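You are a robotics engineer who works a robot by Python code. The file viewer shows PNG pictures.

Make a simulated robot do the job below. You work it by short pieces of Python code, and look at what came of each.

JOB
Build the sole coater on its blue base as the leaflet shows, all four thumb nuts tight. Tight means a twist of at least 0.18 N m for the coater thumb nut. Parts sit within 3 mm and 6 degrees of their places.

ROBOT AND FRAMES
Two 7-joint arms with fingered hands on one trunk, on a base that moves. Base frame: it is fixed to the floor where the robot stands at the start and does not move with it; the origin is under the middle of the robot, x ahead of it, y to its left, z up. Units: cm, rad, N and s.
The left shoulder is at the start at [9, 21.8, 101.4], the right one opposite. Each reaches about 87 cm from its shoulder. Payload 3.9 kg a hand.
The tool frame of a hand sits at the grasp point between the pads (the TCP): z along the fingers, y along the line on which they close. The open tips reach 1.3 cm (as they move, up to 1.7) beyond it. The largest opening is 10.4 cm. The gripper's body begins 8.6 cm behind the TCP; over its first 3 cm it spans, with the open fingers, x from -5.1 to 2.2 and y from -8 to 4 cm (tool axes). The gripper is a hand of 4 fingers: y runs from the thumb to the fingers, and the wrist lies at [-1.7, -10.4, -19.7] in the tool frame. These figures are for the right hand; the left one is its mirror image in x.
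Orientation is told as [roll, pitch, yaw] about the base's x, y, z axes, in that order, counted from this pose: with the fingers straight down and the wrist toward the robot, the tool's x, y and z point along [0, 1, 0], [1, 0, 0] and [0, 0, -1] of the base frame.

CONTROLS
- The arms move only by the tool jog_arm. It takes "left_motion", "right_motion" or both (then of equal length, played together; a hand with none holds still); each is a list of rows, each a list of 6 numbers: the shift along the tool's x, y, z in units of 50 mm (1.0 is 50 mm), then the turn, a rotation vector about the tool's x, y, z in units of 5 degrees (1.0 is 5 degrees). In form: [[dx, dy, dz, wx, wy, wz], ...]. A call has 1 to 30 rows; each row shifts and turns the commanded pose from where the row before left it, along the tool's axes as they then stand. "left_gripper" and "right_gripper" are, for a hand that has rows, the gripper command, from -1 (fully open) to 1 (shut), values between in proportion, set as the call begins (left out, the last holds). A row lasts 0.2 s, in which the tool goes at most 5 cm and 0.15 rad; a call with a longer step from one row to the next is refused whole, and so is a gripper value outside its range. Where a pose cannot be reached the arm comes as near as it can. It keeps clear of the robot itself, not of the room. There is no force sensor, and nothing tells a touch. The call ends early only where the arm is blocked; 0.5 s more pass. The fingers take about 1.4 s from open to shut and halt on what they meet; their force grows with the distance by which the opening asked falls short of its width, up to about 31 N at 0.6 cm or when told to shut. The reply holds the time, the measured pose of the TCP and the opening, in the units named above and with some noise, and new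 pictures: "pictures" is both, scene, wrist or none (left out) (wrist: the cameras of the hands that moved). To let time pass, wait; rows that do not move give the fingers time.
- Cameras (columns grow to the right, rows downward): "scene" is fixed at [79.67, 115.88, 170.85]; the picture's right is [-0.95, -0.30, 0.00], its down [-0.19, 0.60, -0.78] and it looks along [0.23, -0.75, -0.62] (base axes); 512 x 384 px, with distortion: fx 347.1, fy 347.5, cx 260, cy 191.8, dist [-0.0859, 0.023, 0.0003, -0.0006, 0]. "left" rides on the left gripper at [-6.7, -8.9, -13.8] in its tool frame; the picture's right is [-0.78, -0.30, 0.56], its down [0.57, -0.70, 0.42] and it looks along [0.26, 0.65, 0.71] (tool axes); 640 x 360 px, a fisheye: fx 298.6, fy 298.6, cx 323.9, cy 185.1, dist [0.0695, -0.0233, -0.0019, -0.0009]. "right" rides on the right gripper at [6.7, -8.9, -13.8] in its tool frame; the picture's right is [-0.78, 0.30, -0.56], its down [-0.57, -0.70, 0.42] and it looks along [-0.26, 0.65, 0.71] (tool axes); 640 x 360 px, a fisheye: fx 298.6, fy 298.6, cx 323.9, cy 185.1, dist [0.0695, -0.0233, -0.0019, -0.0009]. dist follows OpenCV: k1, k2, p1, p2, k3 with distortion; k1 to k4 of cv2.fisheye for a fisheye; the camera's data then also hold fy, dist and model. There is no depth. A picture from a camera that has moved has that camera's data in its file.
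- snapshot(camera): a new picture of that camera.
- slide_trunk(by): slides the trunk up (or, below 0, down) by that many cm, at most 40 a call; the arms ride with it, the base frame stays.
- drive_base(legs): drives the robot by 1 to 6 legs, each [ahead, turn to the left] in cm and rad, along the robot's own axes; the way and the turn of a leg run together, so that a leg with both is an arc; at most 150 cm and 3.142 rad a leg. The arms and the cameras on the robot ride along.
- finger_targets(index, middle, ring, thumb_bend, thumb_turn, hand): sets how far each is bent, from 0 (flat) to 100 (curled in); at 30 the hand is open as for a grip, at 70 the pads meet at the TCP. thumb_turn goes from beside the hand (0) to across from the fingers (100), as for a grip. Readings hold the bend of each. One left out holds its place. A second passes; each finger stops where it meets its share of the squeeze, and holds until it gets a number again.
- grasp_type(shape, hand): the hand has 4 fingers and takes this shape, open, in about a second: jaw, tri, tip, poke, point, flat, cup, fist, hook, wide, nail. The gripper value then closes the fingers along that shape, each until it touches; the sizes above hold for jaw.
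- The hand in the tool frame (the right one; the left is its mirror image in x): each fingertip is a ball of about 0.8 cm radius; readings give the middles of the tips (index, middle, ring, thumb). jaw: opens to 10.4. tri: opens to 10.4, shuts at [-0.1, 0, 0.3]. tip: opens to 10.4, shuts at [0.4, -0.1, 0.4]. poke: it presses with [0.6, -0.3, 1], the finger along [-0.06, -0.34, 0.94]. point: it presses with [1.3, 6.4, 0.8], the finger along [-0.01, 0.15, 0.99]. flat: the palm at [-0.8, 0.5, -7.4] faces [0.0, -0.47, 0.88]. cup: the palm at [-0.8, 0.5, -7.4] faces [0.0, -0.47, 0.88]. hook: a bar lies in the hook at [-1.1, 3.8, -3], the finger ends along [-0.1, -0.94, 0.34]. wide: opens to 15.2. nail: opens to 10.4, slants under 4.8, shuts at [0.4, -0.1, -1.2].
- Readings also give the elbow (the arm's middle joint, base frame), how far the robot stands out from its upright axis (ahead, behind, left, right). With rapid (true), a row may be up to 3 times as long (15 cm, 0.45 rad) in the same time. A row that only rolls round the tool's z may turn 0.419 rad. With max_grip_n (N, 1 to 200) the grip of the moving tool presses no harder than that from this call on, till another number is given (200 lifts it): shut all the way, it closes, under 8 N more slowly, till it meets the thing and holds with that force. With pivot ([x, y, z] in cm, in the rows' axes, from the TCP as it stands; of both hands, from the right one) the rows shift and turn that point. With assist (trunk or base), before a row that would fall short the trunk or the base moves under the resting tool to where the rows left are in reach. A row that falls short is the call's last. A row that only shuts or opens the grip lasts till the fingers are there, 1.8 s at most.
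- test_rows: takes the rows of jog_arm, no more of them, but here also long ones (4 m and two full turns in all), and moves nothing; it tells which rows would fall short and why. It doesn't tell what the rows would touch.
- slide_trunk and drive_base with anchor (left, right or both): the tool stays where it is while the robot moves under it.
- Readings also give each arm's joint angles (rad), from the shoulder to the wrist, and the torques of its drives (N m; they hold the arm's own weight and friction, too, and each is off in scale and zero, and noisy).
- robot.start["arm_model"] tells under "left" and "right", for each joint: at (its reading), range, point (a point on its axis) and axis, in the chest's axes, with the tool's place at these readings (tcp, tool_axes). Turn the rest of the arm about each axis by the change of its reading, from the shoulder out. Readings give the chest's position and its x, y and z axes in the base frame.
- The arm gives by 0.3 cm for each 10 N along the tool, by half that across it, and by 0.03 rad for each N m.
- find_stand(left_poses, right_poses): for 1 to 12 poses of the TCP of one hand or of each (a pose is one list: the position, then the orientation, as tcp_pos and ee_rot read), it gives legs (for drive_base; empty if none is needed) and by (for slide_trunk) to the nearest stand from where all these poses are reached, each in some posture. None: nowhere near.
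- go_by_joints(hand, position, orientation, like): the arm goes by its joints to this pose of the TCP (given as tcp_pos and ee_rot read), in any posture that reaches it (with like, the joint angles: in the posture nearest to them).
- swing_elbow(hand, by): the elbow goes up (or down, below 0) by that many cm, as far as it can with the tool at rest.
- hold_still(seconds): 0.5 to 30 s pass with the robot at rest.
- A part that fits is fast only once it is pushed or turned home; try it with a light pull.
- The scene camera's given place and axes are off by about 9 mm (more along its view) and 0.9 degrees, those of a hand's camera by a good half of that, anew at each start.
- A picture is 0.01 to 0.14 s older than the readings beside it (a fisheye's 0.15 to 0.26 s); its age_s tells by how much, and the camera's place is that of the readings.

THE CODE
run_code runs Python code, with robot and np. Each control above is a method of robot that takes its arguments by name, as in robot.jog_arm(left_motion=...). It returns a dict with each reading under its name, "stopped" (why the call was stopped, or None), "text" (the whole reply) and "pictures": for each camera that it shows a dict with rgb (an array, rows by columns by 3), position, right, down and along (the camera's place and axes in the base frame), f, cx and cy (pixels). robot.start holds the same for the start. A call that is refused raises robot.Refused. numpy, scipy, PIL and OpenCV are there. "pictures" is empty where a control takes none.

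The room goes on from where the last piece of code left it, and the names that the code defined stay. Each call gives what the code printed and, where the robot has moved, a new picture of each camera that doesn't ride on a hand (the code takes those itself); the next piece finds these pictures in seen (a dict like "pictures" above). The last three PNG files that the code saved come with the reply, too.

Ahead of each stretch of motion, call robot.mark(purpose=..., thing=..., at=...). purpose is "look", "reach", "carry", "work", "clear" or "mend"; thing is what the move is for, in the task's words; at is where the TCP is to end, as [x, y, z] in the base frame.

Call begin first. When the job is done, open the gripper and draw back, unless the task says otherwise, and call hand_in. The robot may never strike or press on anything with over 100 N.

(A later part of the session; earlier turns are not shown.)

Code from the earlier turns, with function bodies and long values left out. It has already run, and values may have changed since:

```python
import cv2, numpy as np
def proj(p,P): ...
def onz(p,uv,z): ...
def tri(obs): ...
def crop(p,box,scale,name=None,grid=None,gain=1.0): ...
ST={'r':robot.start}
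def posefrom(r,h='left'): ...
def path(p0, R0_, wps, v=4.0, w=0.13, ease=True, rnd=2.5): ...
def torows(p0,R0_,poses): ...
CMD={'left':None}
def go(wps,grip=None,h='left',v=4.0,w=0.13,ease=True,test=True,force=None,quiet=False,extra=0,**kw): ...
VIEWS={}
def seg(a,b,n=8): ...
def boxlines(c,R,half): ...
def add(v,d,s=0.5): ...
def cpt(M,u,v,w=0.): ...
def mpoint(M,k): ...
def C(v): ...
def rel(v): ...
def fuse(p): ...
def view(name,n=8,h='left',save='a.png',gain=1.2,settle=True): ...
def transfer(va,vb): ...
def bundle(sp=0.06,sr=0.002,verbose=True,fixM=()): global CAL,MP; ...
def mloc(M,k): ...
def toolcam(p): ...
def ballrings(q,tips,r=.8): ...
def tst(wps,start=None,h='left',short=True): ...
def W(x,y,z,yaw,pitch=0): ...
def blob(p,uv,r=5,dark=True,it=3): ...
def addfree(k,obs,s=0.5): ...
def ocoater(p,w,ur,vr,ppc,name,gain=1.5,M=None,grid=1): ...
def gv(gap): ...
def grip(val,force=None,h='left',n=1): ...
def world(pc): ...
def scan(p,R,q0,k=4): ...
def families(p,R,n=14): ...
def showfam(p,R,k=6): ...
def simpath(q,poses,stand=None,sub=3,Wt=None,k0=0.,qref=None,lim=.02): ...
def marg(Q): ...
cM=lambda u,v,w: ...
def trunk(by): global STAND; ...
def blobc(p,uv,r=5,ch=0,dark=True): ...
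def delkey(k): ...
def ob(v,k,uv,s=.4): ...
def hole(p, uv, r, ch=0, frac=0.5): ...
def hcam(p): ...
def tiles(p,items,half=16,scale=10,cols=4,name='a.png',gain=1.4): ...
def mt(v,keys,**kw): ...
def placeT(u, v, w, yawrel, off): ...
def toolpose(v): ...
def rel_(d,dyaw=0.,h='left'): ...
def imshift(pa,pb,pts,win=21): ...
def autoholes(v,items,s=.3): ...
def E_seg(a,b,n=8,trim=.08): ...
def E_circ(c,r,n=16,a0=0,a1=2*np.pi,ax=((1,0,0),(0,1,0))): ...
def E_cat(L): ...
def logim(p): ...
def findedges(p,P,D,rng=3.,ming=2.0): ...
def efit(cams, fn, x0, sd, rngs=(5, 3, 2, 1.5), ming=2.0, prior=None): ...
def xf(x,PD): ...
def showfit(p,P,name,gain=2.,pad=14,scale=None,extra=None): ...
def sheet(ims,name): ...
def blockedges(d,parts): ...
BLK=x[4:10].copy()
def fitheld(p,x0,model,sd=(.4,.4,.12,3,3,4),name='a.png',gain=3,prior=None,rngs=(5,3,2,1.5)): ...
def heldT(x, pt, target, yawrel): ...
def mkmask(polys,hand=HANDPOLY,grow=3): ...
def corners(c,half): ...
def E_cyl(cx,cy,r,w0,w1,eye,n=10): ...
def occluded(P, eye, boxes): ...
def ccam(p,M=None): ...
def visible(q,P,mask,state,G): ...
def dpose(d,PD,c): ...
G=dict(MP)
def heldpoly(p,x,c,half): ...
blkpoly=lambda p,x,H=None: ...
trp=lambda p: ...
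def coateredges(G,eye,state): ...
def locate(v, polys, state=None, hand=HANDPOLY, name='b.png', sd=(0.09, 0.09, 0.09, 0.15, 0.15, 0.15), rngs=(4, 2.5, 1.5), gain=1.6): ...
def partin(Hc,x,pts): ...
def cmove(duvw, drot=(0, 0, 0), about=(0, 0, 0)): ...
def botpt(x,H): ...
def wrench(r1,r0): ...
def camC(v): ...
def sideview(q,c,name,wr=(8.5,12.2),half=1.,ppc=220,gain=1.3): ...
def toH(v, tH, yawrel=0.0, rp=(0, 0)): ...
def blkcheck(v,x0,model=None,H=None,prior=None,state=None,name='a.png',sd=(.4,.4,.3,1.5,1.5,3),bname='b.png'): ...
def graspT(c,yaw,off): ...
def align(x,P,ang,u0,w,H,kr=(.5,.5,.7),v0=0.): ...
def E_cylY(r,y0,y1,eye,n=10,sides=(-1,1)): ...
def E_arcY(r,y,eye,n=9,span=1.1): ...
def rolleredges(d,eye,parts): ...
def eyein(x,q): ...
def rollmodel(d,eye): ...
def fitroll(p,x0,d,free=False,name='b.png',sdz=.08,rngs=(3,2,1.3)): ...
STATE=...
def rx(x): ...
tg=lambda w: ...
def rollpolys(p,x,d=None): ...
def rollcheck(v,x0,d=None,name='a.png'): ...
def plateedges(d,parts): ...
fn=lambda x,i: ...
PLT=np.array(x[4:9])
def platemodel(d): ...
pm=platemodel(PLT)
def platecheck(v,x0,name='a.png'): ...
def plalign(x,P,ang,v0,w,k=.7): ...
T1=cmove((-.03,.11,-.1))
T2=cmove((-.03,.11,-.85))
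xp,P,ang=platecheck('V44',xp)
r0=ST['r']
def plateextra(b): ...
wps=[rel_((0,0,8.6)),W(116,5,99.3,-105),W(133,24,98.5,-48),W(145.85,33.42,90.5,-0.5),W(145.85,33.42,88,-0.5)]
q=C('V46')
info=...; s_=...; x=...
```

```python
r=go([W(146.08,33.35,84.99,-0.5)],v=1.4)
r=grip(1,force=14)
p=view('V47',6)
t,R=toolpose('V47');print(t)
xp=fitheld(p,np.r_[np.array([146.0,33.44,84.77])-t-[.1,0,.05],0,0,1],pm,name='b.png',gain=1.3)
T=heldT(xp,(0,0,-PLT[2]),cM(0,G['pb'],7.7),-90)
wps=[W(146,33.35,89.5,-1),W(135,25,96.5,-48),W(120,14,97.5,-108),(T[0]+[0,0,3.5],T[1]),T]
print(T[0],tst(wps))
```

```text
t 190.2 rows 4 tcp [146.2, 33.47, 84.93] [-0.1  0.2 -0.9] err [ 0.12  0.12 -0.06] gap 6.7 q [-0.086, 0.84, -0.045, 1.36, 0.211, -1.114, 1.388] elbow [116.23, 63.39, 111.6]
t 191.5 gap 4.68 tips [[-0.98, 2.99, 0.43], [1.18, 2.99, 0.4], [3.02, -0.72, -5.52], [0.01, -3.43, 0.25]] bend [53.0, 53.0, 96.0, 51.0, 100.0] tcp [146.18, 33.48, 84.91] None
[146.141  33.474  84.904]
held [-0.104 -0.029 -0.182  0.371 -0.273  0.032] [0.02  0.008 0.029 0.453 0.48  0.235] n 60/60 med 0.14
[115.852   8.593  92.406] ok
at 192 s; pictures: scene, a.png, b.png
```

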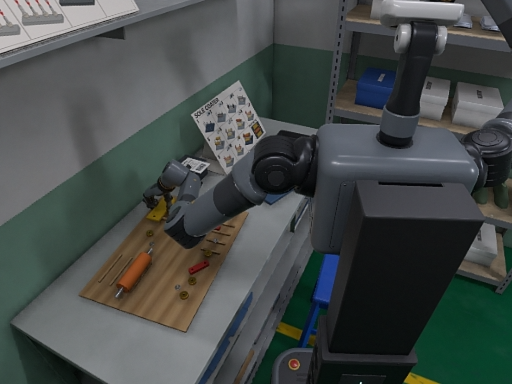

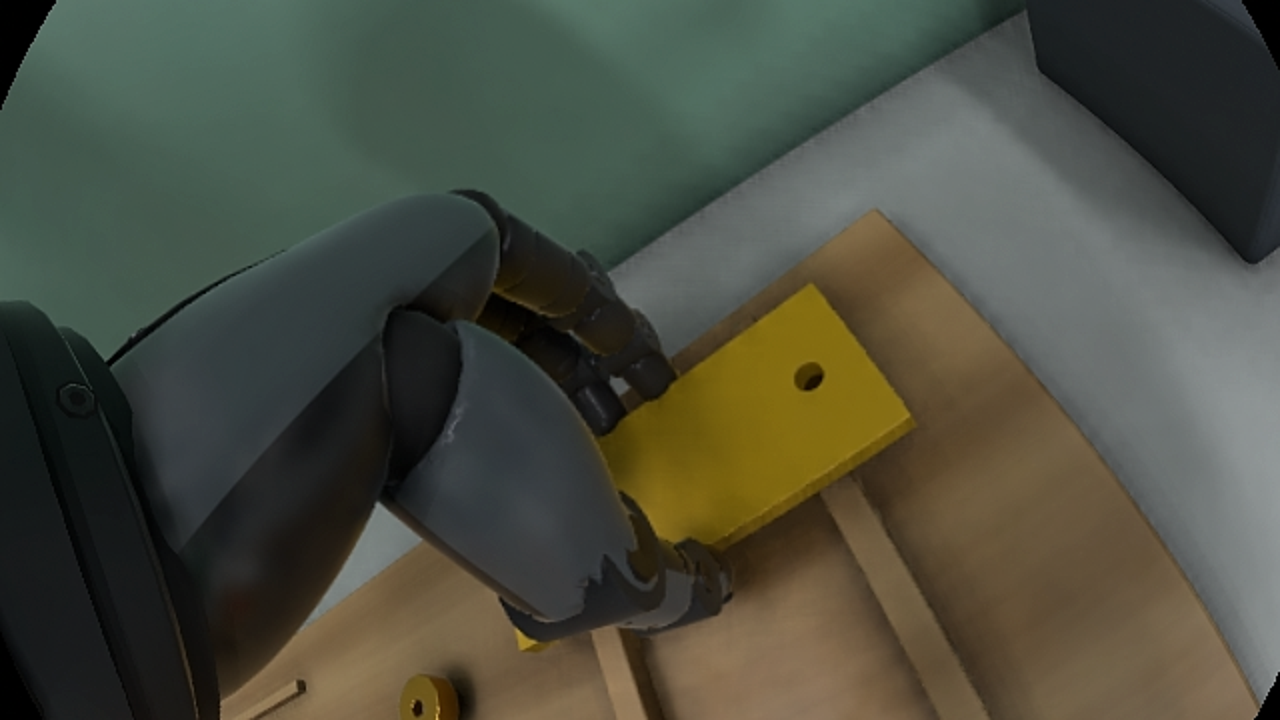

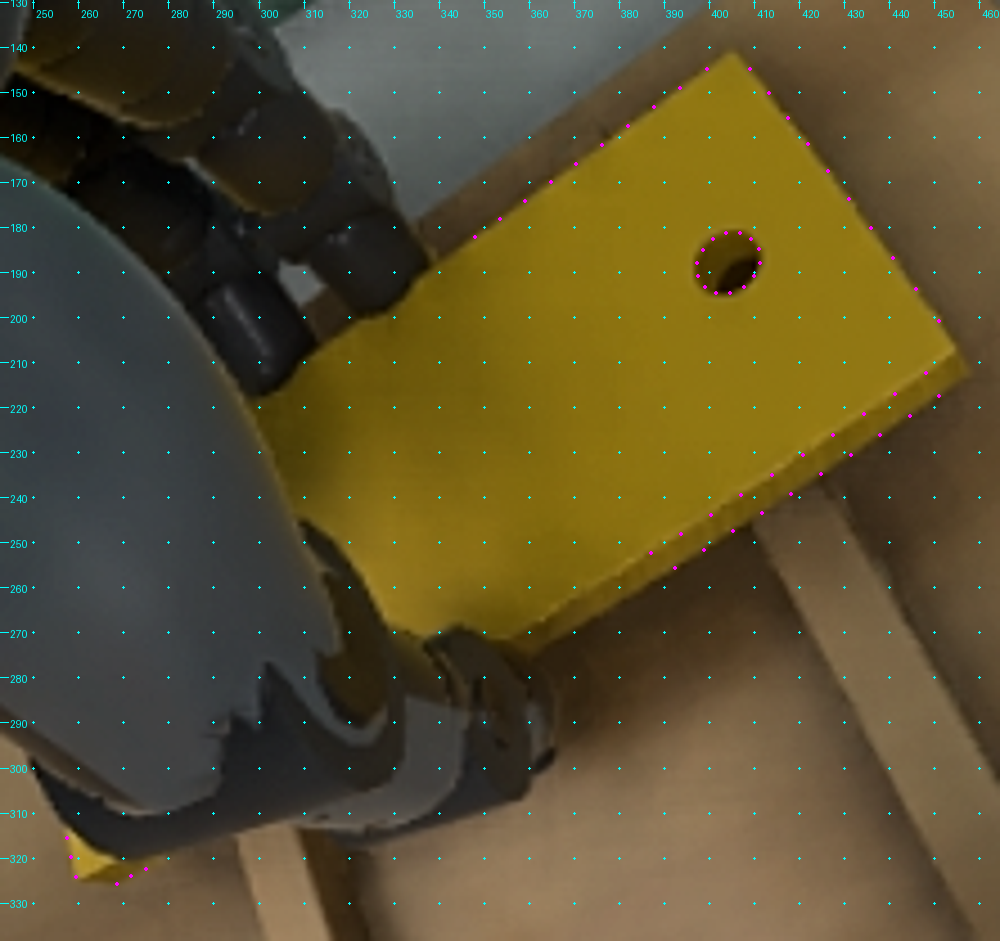

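```python
T=heldT(xp,(0,0,-PLT[2]),cM(0,G['pb'],7.4)+[.15,-.15,0],-90)
robot.mark(purpose='carry',thing='second yellow plate',at=[115.9,8.6,90.2])
wps=[W(146,33.35,89.5,-1),W(135,25,96.5,-48),W(120,14,97.5,-108),(T[0]+[0,0,3.5],T[1]),T]
r=go(wps,v=4)
p=view('V48',8,save='c.png')
xp,P,ang=platecheck('V48',xp)
```

```text
t 196.6 rows 20 tcp [115.89, 8.59, 92.07] [  -0.4    0.5 -117.9] err [-0.11  0.15 -0.04] gap 4.44 q [0.407, 0.948, -0.503, 1.573, 1.272, -0.939, -0.419] elbow [119.25, 51.56, 115.95]
held [-0.153 -0.02  -0.228 -0.051  0.273 -0.196] [0.02  0.007 0.032 0.437 0.45  0.225] n 60/60 med 0.12
base shift [-0.048 -0.041 -0.032 -0.079  0.043  0.058] sd [0.017 0.058 0.033 0.109 0.074 0.085] n 76/77 med 0.15
holes [[-4.851  6.683  7.417]
 [ 5.13   6.608  7.358]] ang [ -0.339   0.712 -90.438] hand [0.164 6.481 8.357]
at 197 s; pictures: scene, c.png, a.png, b.png
```

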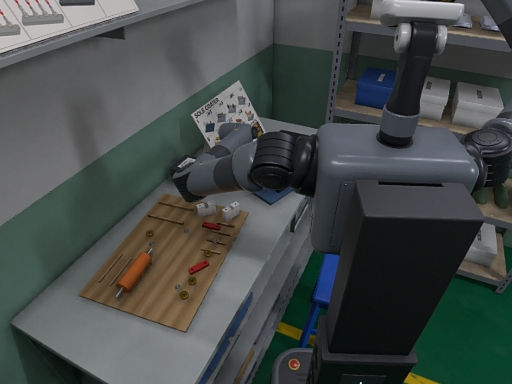

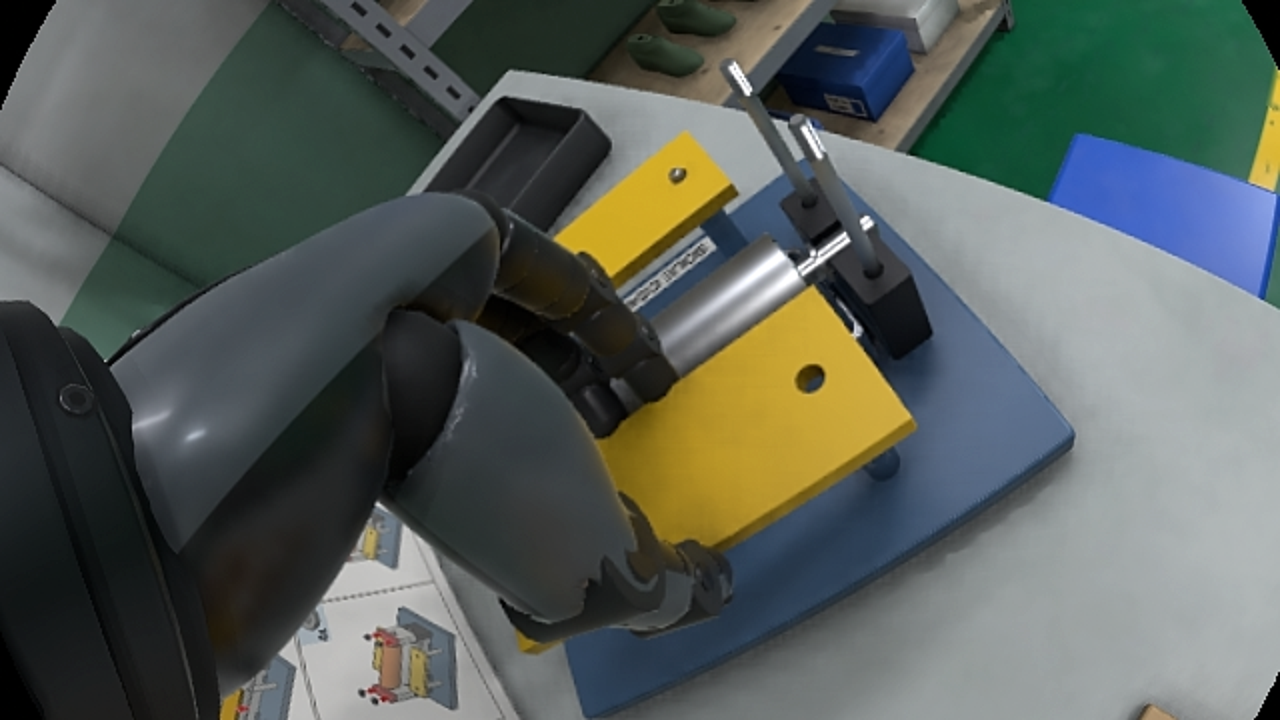

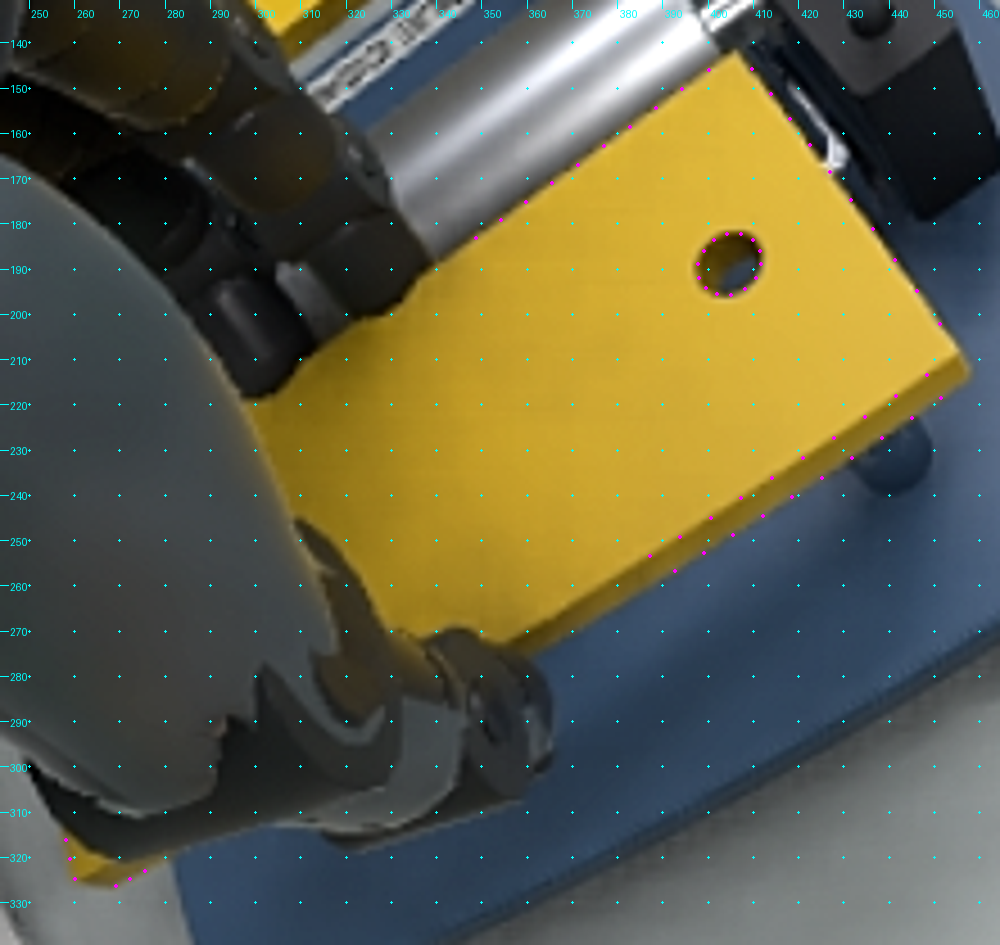

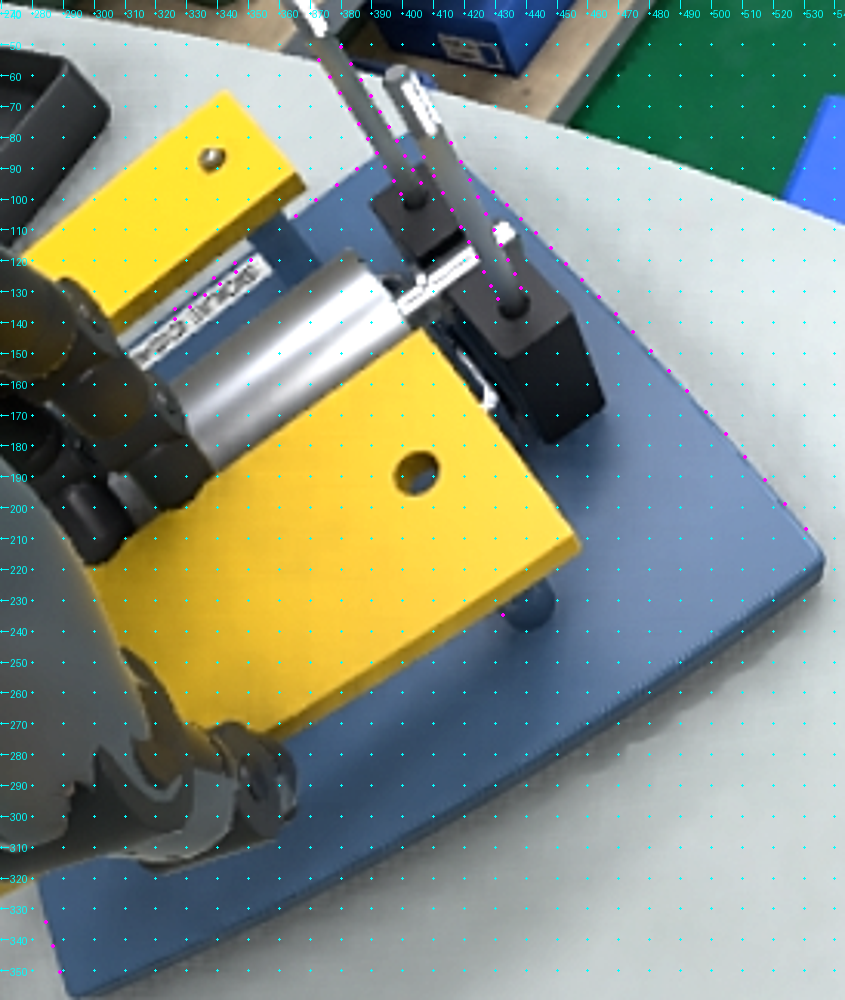

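```python
st=dict(STATE);st['extra']=[E_seg((-G['ca'],G['cb'],-G['bt']),(G['ca'],G['cb'],-G['bt']),24,.05)]
p=VIEWS['V48']
Hc=locate('V48',[heldpoly(p,xp,(0,0,-PLT[2]/2),(PLT[0],PLT[1],PLT[2]/2))],st,name='a.png')
P,ang=partin(Hc,xp,[(0,-PLT[3],-PLT[2]),(0,PLT[3],-PLT[2])]);print(P,ang)
q=camC('V48')
showfit(q,np.r_[E_circ((-G['pa'],G['pb'],0),G['rp'],24)[0],E_circ((-G['pa'],-G['pb'],6.3),.4,12)[0]],'b.png',1.6,pad=20)
```

```text
base shift [-0.026  0.066  0.027 -0.114  0.069  0.039] sd [0.012 0.017 0.042 0.11  0.077 0.065] n 98/99 med 0.14
[[-4.873  6.575  7.356]
 [ 5.108  6.503  7.301]] [ -0.314   0.748 -90.419]
at 197 s; pictures: a.png, b.png
```

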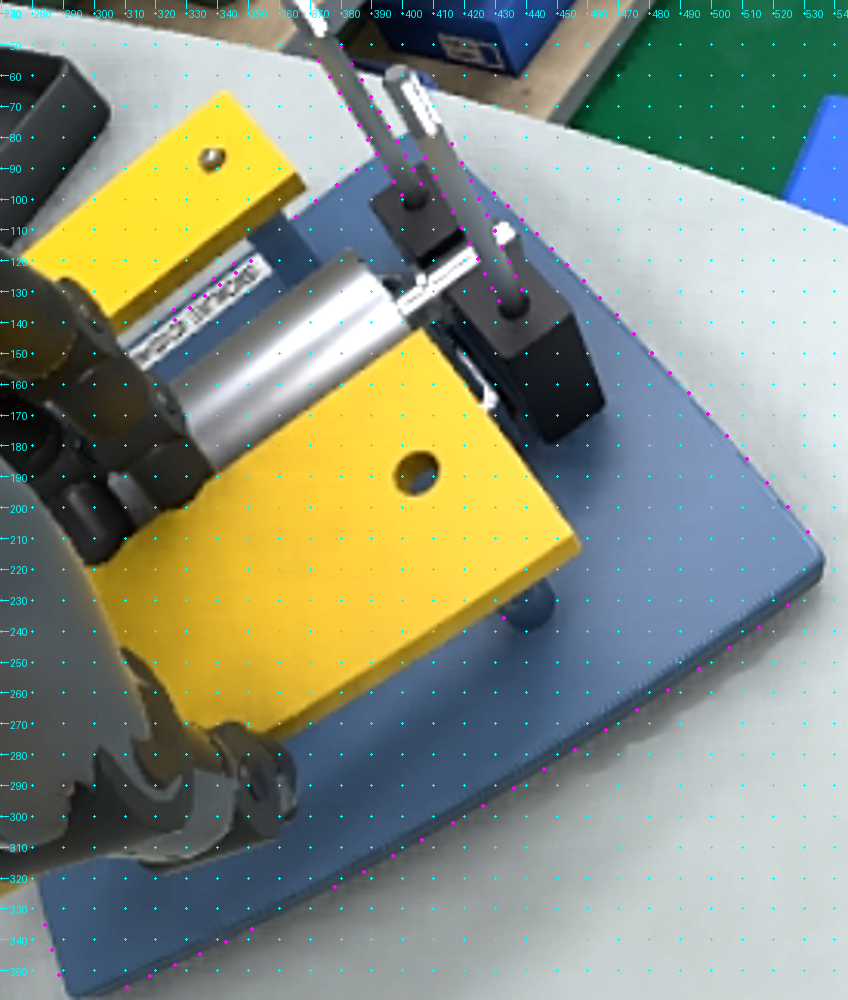

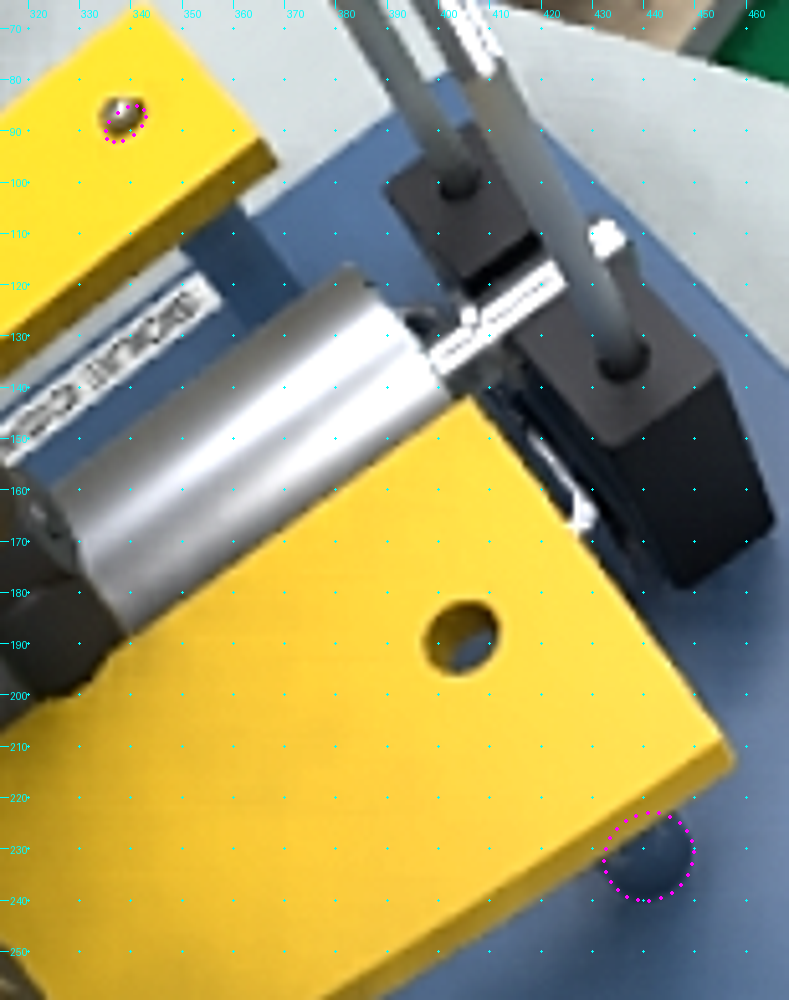

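```python
r0=ST['r'];b=botpt(xp,PLT[2])
T1=cmove((-.13,-.02,-.55),(-.3,-.2,.35),b);T2=cmove((-.13,-.02,-1.35),(-.3,-.2,.35),b)
r=go([T1,T2],v=.3)
p=view('V49',8,save=None)
xp,P,ang=platecheck('V49',xp);print(wrench(ST['r'],r0))
```

```text
t 198.6 rows 6 tcp [115.84, 8.69, 90.79] [   0.1    0.  -117.5] err [-0.04  0.2   0.03] gap 4.45 q [0.393, 0.932, -0.511, 1.562, 1.25, -0.908, -0.419] elbow [118.71, 51.91, 115.33]
held [-0.178 -0.047 -0.193  0.154  0.313  0.17 ] [0.02  0.007 0.029 0.414 0.445 0.22 ] n 60/60 med 0.10
base shift [-0.018 -0.045 -0.032 -0.058  0.002  0.076] sd [0.015 0.059 0.029 0.108 0.068 0.083] n 69/69 med 0.12
holes [[-5.032  6.672  6.111]
 [ 4.949  6.739  6.142]] ang [  0.176   0.364 -89.614] hand [0.003 6.522 7.062]
[-0.054 -0.479 -0.041]
at 199 s; pictures: scene, a.png, b.png
```

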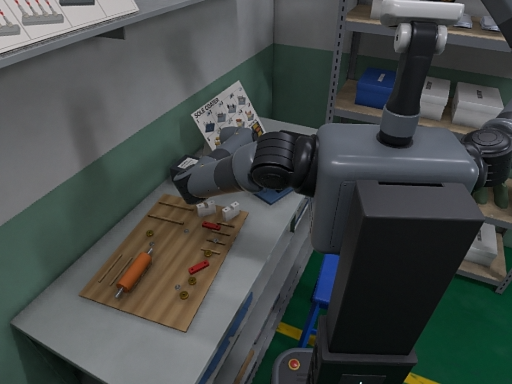

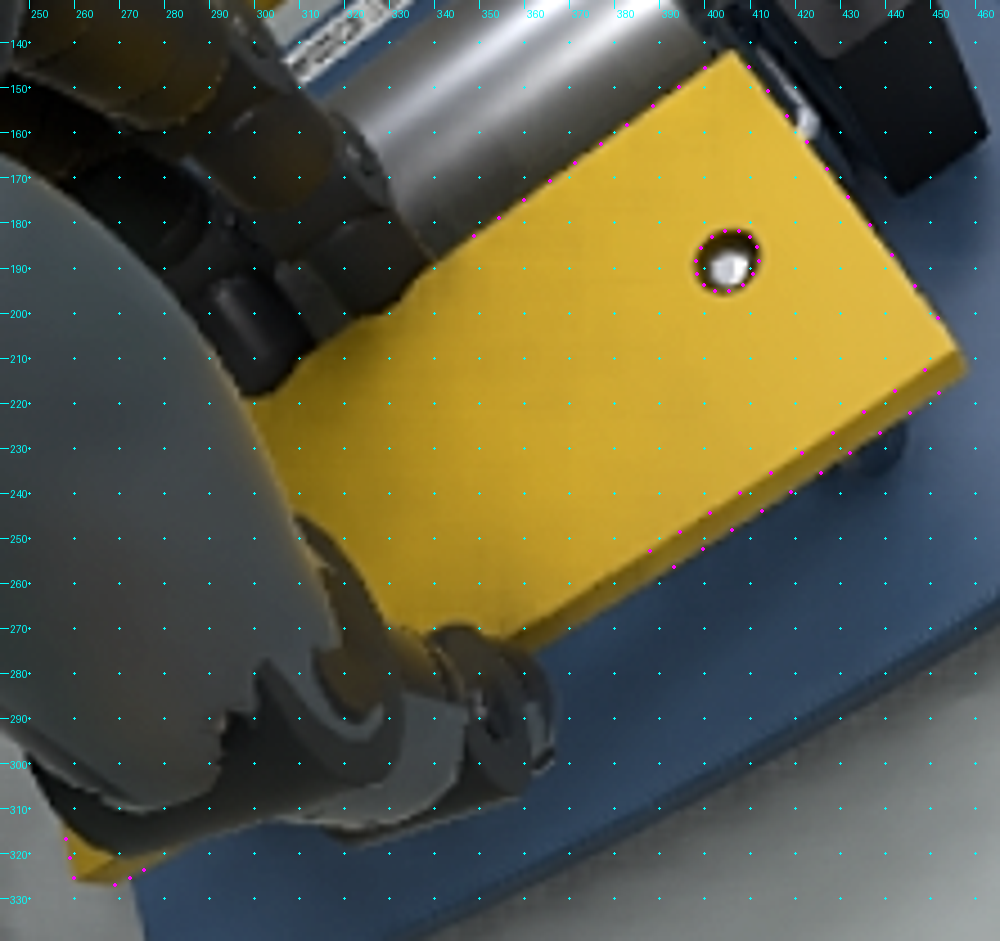

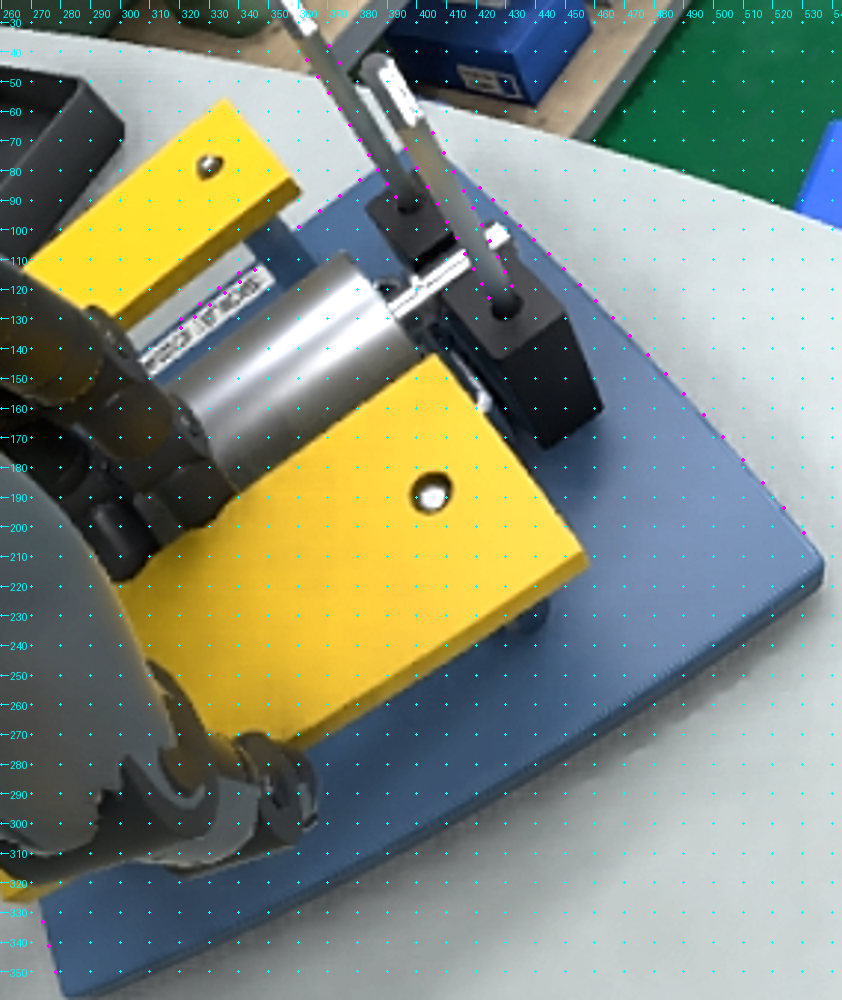

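```python
r0=ST['r']
r=go([cmove((0,-.05,-.62),(0,0,-.2),botpt(xp,PLT[2]))],v=.25)
print(wrench(ST['r'],r0))
robot.mark(purpose='clear',thing='second yellow plate',at=[115.9,8.6,96])
r=grip(gv(6.1))
p=view('V50',6,save='c.png')
xq,P,ang=platecheck('V50',xp,name=None)
STATE[('plate',1)]=True;STATE['boxes'].append(((0,G['pb'],5.9),(6.65,2.65,.5)))
ims=[]
for v in VIEWS:
    q=C(v) if 'cmd' in VIEWS[v] or v.startswith('V') else None
    if q is None: continue
    uv=proj(q,np.array([[128,29,87.6],[120,28,87.6]]));d=np.linalg.norm(np.array([[128,29,87.6],[120,28,87.6]])-q['position'],axis=1)
    ok=(uv[:,0]>10)&(uv[:,0]<630)&(uv[:,1]>10)&(uv[:,1]<350)
    if ok.any(): print(v,uv.round(0).tolist(),d.round(0),q['position'].round(0))
```

```text
t 200.4 rows 4 tcp [115.83, 8.68, 90.23] [  -0.1    0.2 -117.9] err [-0.02  0.23  0.09] gap 4.43 q [0.398, 0.923, -0.518, 1.546, 1.255, -0.908, -0.435] elbow [118.59, 51.72, 114.91]
[-2.036 -2.638 -6.445]
t 201.8 gap 6.18 tips [[-0.99, 3.9, 0.42], [1.15, 3.84, 0.46], [2.96, -0.68, -5.5], [0.06, -4.05, 0.26]] bend [46.0, 46.0, 95.0, 46.0, 99.0] tcp [115.6, 8.75, 90.1] None
held [-0.18   0.052 -0.004  0.101 -0.605  0.338] [0.022 0.008 0.03  0.457 0.486 0.242] n 60/60 med 0.14
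base shift [-0.154 -0.021 -0.077 -0.087  0.034  0.032] sd [0.015 0.06  0.031 0.108 0.069 0.082] n 62/62 med 0.12
holes [[-5.049  6.624  5.685]
 [ 4.932  6.646  5.67 ]] ang [ -0.088  -0.274 -89.874] hand [-0.11   6.459  6.423]
V25 [[264.0, 148.0], [315.0, 87.0]] [31. 31.] [122.  54. 104.]
V26 [[288.0, 164.0], [337.0, 107.0]] [32. 33.] [123.  54. 107.]
V27 [[192.0, 308.0], [217.0, 342.0]] [47. 41.] [ 95.   7. 113.]
V28 [[179.0, 302.0], [202.0, 337.0]] [46. 40.] [ 95.   7. 111.]
V29 [[173.0, 302.0], [196.0, 338.0]] [45. 39.] [ 95.   7. 110.]
V30 [[117.0, 283.0], [130.0, 323.0]] [42. 35.] [ 95.   7. 102.]
V31 [[191.0, 305.0], [216.0, 340.0]] [47. 41.] [ 96.   7. 113.]
at 202 s; pictures: scene, c.png, b.png
```

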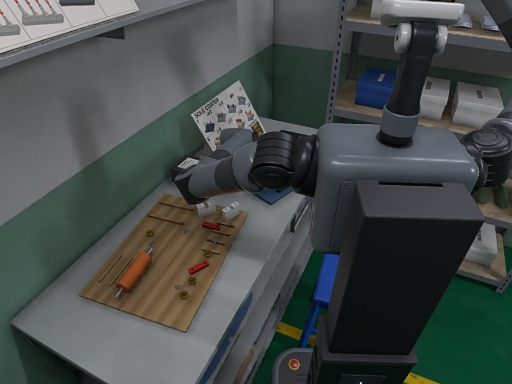

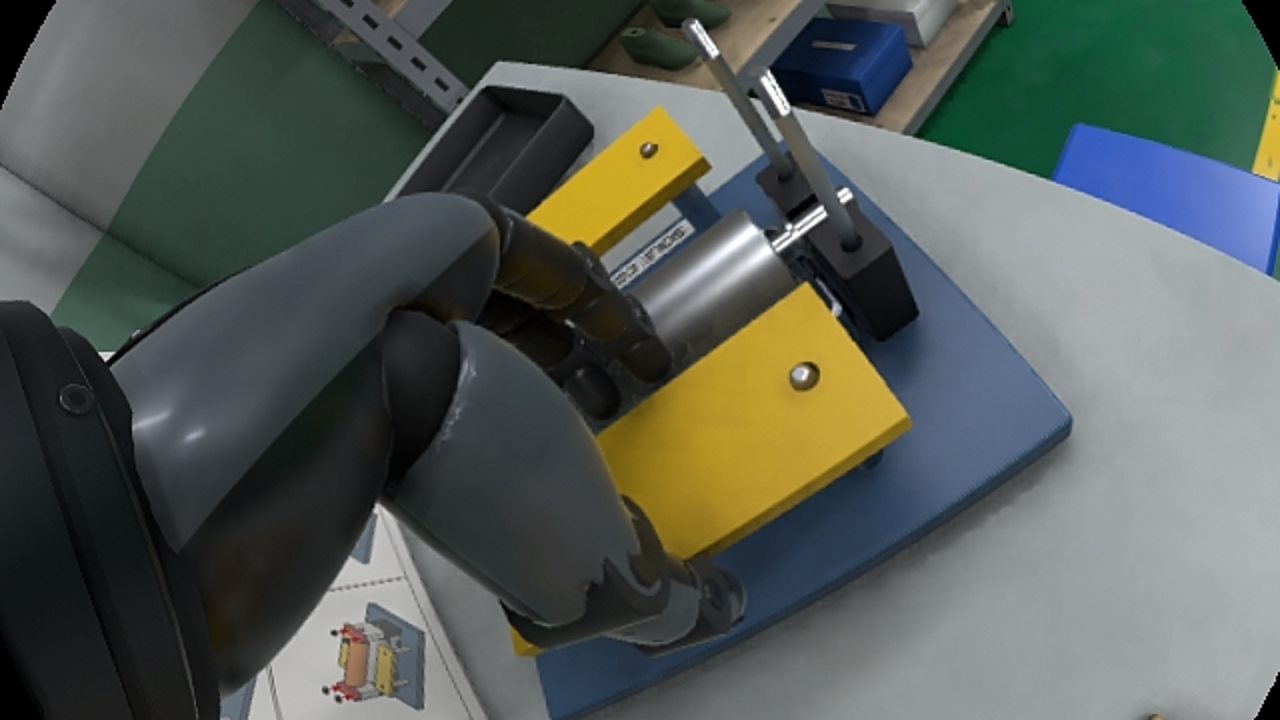

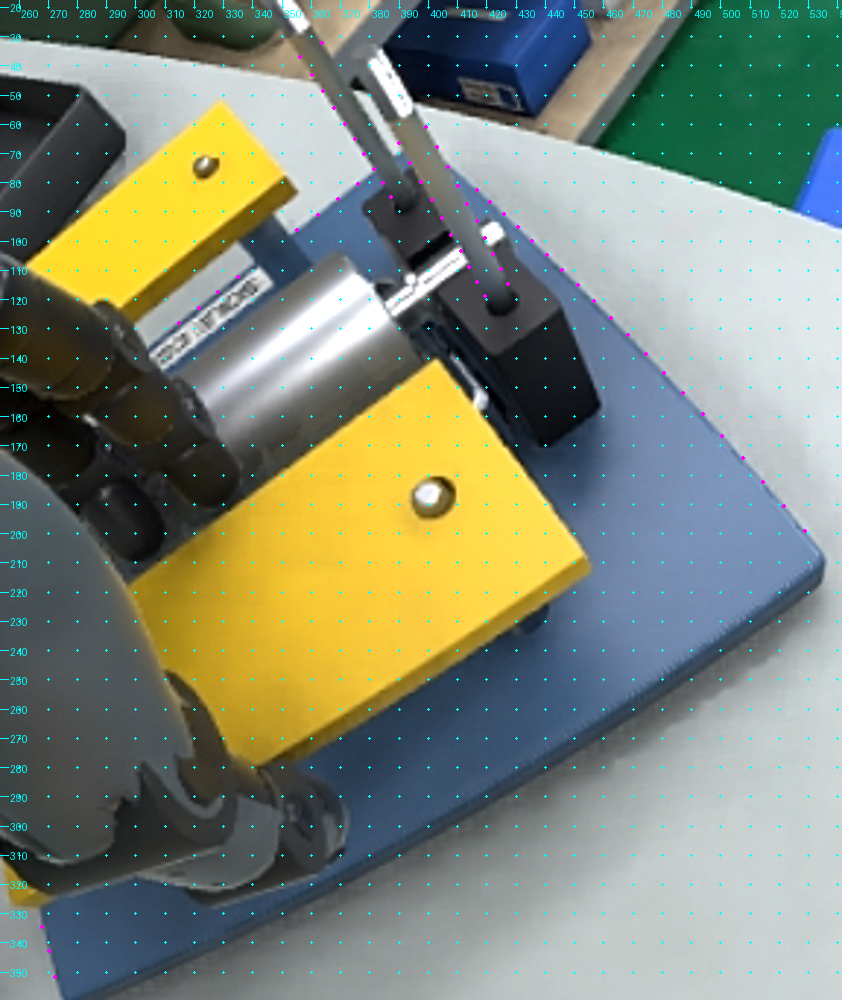

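```python
ims=[crop(VIEWS['V25'],(280,50,370,130),6,None,10,1.2),crop(VIEWS['V31'],(165,280,245,360),6,None,10,1.2)]
sheet(ims,'a.png')
ims=[crop(VIEWS['V39'],(400,290,580,360),5,None,10,1.0)]
sheet(ims,'b.png')
for v in ['V1','V2','V3','V4','V5','V6','V7','V8','V9']:
    q=C(v);print(v,proj(q,np.array([[128,29,87.6],[120,28,87.6]])).round(0).tolist(),q['position'].round(0))
crop(VIEWS['V25'],(0,0,640,360),2,'c.png',None,1.2)
```

```text
V1 [[264.0, 357.0], [289.0, 406.0]] [107.   5. 117.]
V2 [[323.0, 387.0], [391.0, 390.0]] [109.  22. 117.]
V3 [[687.0, 51.0], [745.0, 107.0]] [122.  56. 107.]
V4 [[679.0, -46.0], [744.0, 15.0]] [120.  57.  99.]
V5 [[679.0, -54.0], [743.0, 9.0]] [120.  57.  98.]
V6 [[676.0, 23.0], [738.0, 77.0]] [120.  57. 106.]
V7 [[510.0, 562.0], [577.0, 501.0]] [111.  13. 114.]
V8 [[447.0, 625.0], [561.0, 577.0]] [111.  14. 100.]
V9 [[439.0, 626.0], [555.0, 579.0]] [111.  14.  99.]
at 202 s; pictures: a.png, b.png, c.png
```

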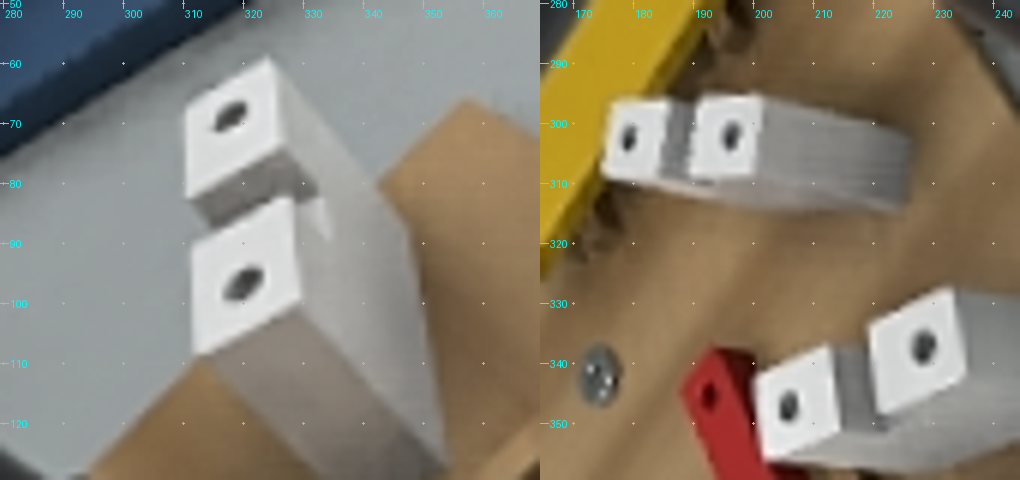

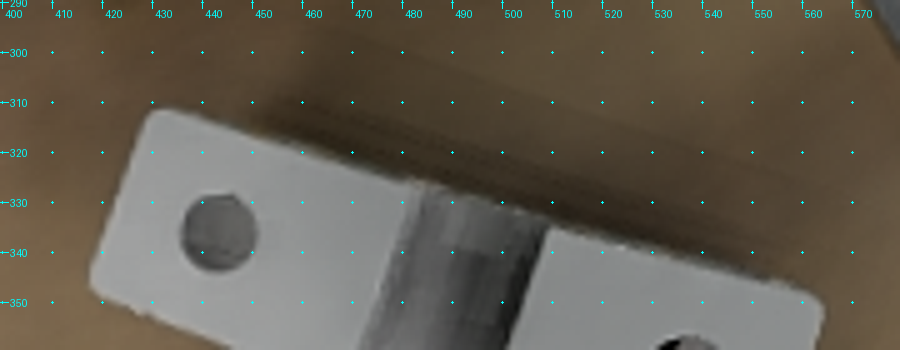

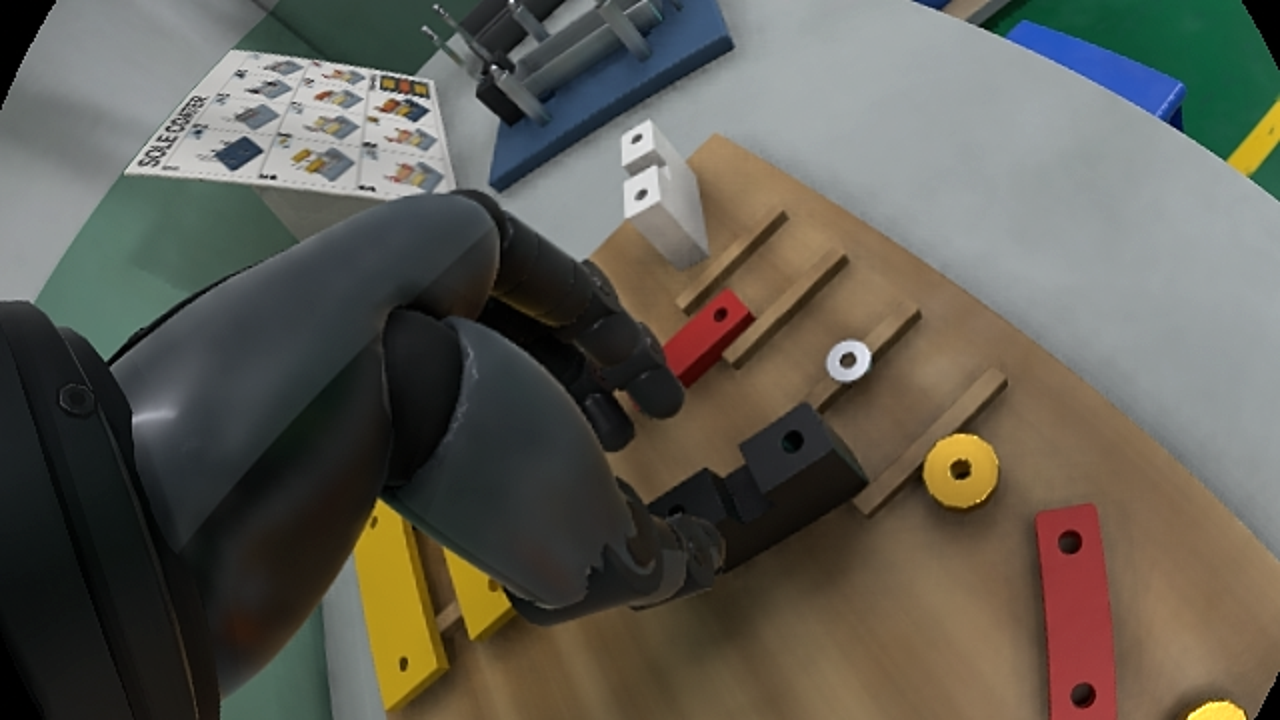

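```python
A1=tri([(C('V25'),blob(VIEWS['V25'],(317.5,68.5),3)),(C('V31'),blob(VIEWS['V31'],(228.3,337),3))]);print(A1)
A2=tri([(C('V25'),blob(VIEWS['V25'],(320,96.5),3)),(C('V31'),blob(VIEWS['V31'],(205.7,347),3))]);print(A2)
B1=tri([(C('V39'),(443.5,336)),(C('V31'),blob(VIEWS['V31'],(179,302.5),2)),(C('V40'),(411.5,334.5))]);print(B1)
B2=onz(C('V31'),blob(VIEWS['V31'],(196.2,302),2),B1[0][2]);print(B2)
for a_,b_ in((A1[0],A2[0]),(B1[0],B2)): print((a_+b_)/2,np.linalg.norm(a_-b_),np.degrees(np.arctan2(*(a_-b_)[[1,0]])))
```

```text
(array([118.368,  26.019,  87.736]), [0.04, 0.04])
(array([120.518,  30.059,  87.723]), [0.05, 0.05])
(array([130.629,  30.924,  87.717]), [0.07, 0.04, 0.05])
[127.262  27.815  87.717]
[119.443  28.039  87.729] 4.576817331706901 -118.01865708613725
[128.946  29.369  87.717] 4.582200510438149 42.714091175658524
at 202 s; pictures: none, as the robot has not moved
```

```python
WA=np.array([119.44,28.04,87.72]);WB=np.array([128.95,29.37,87.72]);HW=4.72
Tg=graspT(WA,-28,(0,-1.15,1.45))
r=go([rel_((0,0,2.2))],v=2.2,ease=False) if False else None
wps=[rel_((0,0,6.0)),W(118,19,96.5,-70),(Tg[0]+[0,0,6.5],Tg[1]),(Tg[0]+[0,0,4],Tg[1])]
print(tst(wps+[Tg]))
robot.mark(purpose='reach',thing='first white block',at=list(Tg[0].round(1)))
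poses=path(*CMD['left'],wps,4,.13);print(len(poses),[round(p_[0][2],1) for p_ in poses[:4]])
# first two rows with the present opening, then narrow the fingers on the way
def go2(wps,k,grip,v=4.,w=.13,force=None,h='left'):
    p0,Rr=CMD[h];poses=path(p0,Rr,wps,v,w);rows=torows(p0,Rr,poses)
    x=robot.test_rows(**{h+'_motion':rows[:30]})
    if 'every row is in reach' not in x['text']: print('NOT RUN',x['text']);return None
    r=robot.jog_arm(**{h+'_motion':rows[:k]});ST['r']=r
    if r['stopped']: print('STOPPED',r['stopped']);CMD[h]=posefrom(r,h);return r
    CMD[h]=poses[k-1];a_={h+'_motion':rows[k:k+30],h+'_gripper':float(grip)}
    if force is not None: a_['max_grip_n']=force
    r=robot.jog_arm(**a_);ST['r']=r
    if r['stopped']: print('STOPPED',r['stopped']);CMD[h]=posefrom(r,h);return r
    CMD[h]=poses[min(k+30,len(poses))-1];pm_,Rm=posefrom(r,h)
    print('t',r['time_s'],'rows',len(rows),'tcp',r[h+'_tcp_pos'],np.degrees(r[h+'_ee_rot']).round(1),'err',(pm_-CMD[h][0]).round(2),'gap',r[h+'_finger_gap'],'q',r[h+'_joint angles'],'elbow',r[h+'_elbow']);return r
r=go([rel_((0,0,6.0))],v=3)
r=go(wps[1:],grip=gv(3.8),v=4,force=16)
p=view('V51',6)
```

```text
ok
16 [np.float64(92.0), np.float64(95.8), np.float64(96.2), np.float64(96.2)]
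t 203.5 rows 3 tcp [115.63, 8.54, 96.02] [  -0.1    0.2 -118. ] err [-0.22  0.09 -0.12] gap 6.18 q [0.414, 1.0, -0.459, 1.658, 1.285, -0.998, -0.356] elbow [119.95, 52.2, 117.36]
t 206.7 rows 14 tcp [119.99, 29.21, 90.09] [ -0.1  -0.2 -28.4] err [ 0.01  0.15 -0.18] gap 3.82 q [-0.361, 0.787, -0.264, 2.145, -0.033, -1.349, 1.388] elbow [112.34, 70.33, 110.79]
at 207 s; pictures: scene, a.png
```

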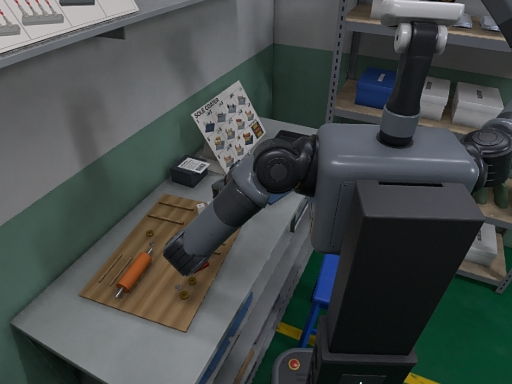

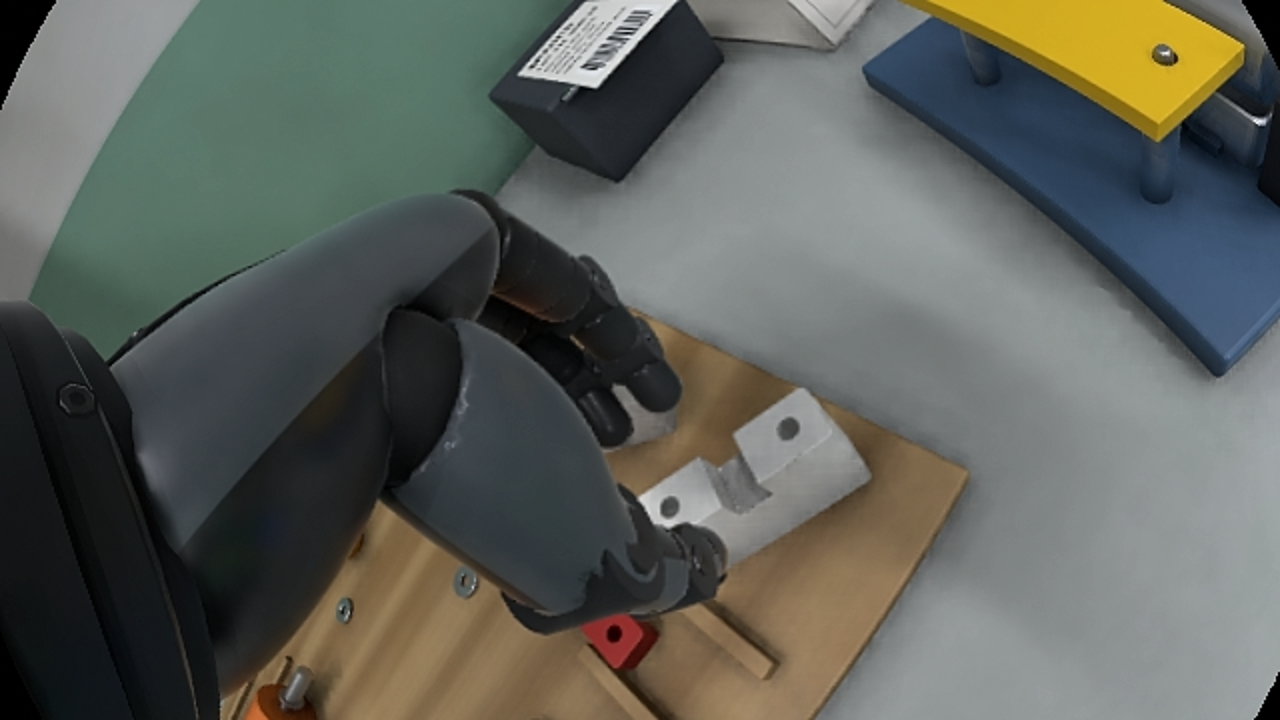

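```python
def wfn(x,i):
    d=np.r_[x[4:10]]
    parts=[[('top',-1),('v',-1,-1),('b',-1,-1)],[('top',-1),('top',1),('v',-1,1),('v',1,1),('v',-1,-1),('b',-1,1),('b',-1,-1)],[('top',-1),('top',1)]][i]
    E=blockedges(d,parts)
    if i==0: E=E_cat([E,E_circ((0,d[4],0),d[5],14),E_seg((d[0],d[3],0),(d[0],d[1]-.4,0),6),E_seg((-d[0],d[3],0),(d[0],d[3],0),6)])
    return xf(np.r_[x[:3],0,0,x[3]],E)
cams=[C('V51'),C('V25'),C('V31')]
x,s_,info=efit(cams,wfn,np.r_[WA,-28,BLK[0],BLK[1],HW,BLK[3:]],[.3,.3,.1,2,.05,.05,.1,.1,.02,.03],rngs=(3,2,1.3));print(x,s_,info,toolpose('V51')[0])
sheet([showfit(cams[0],wfn(x,0)[0],None,1.2,scale=6),showfit(cams[1],wfn(x,1)[0],None,1.2,scale=6)],'a.png')
```

```text
[119.527  28.069  87.747 -27.749   1.021   3.415   4.808   0.657   2.299   0.344] [0.007 0.007 0.009 0.129 0.007 0.013 0.043 0.011 0.009 0.008] n 297/306 med 0.29 [119.937  29.199  90.228]
at 207 s; pictures: a.png
```

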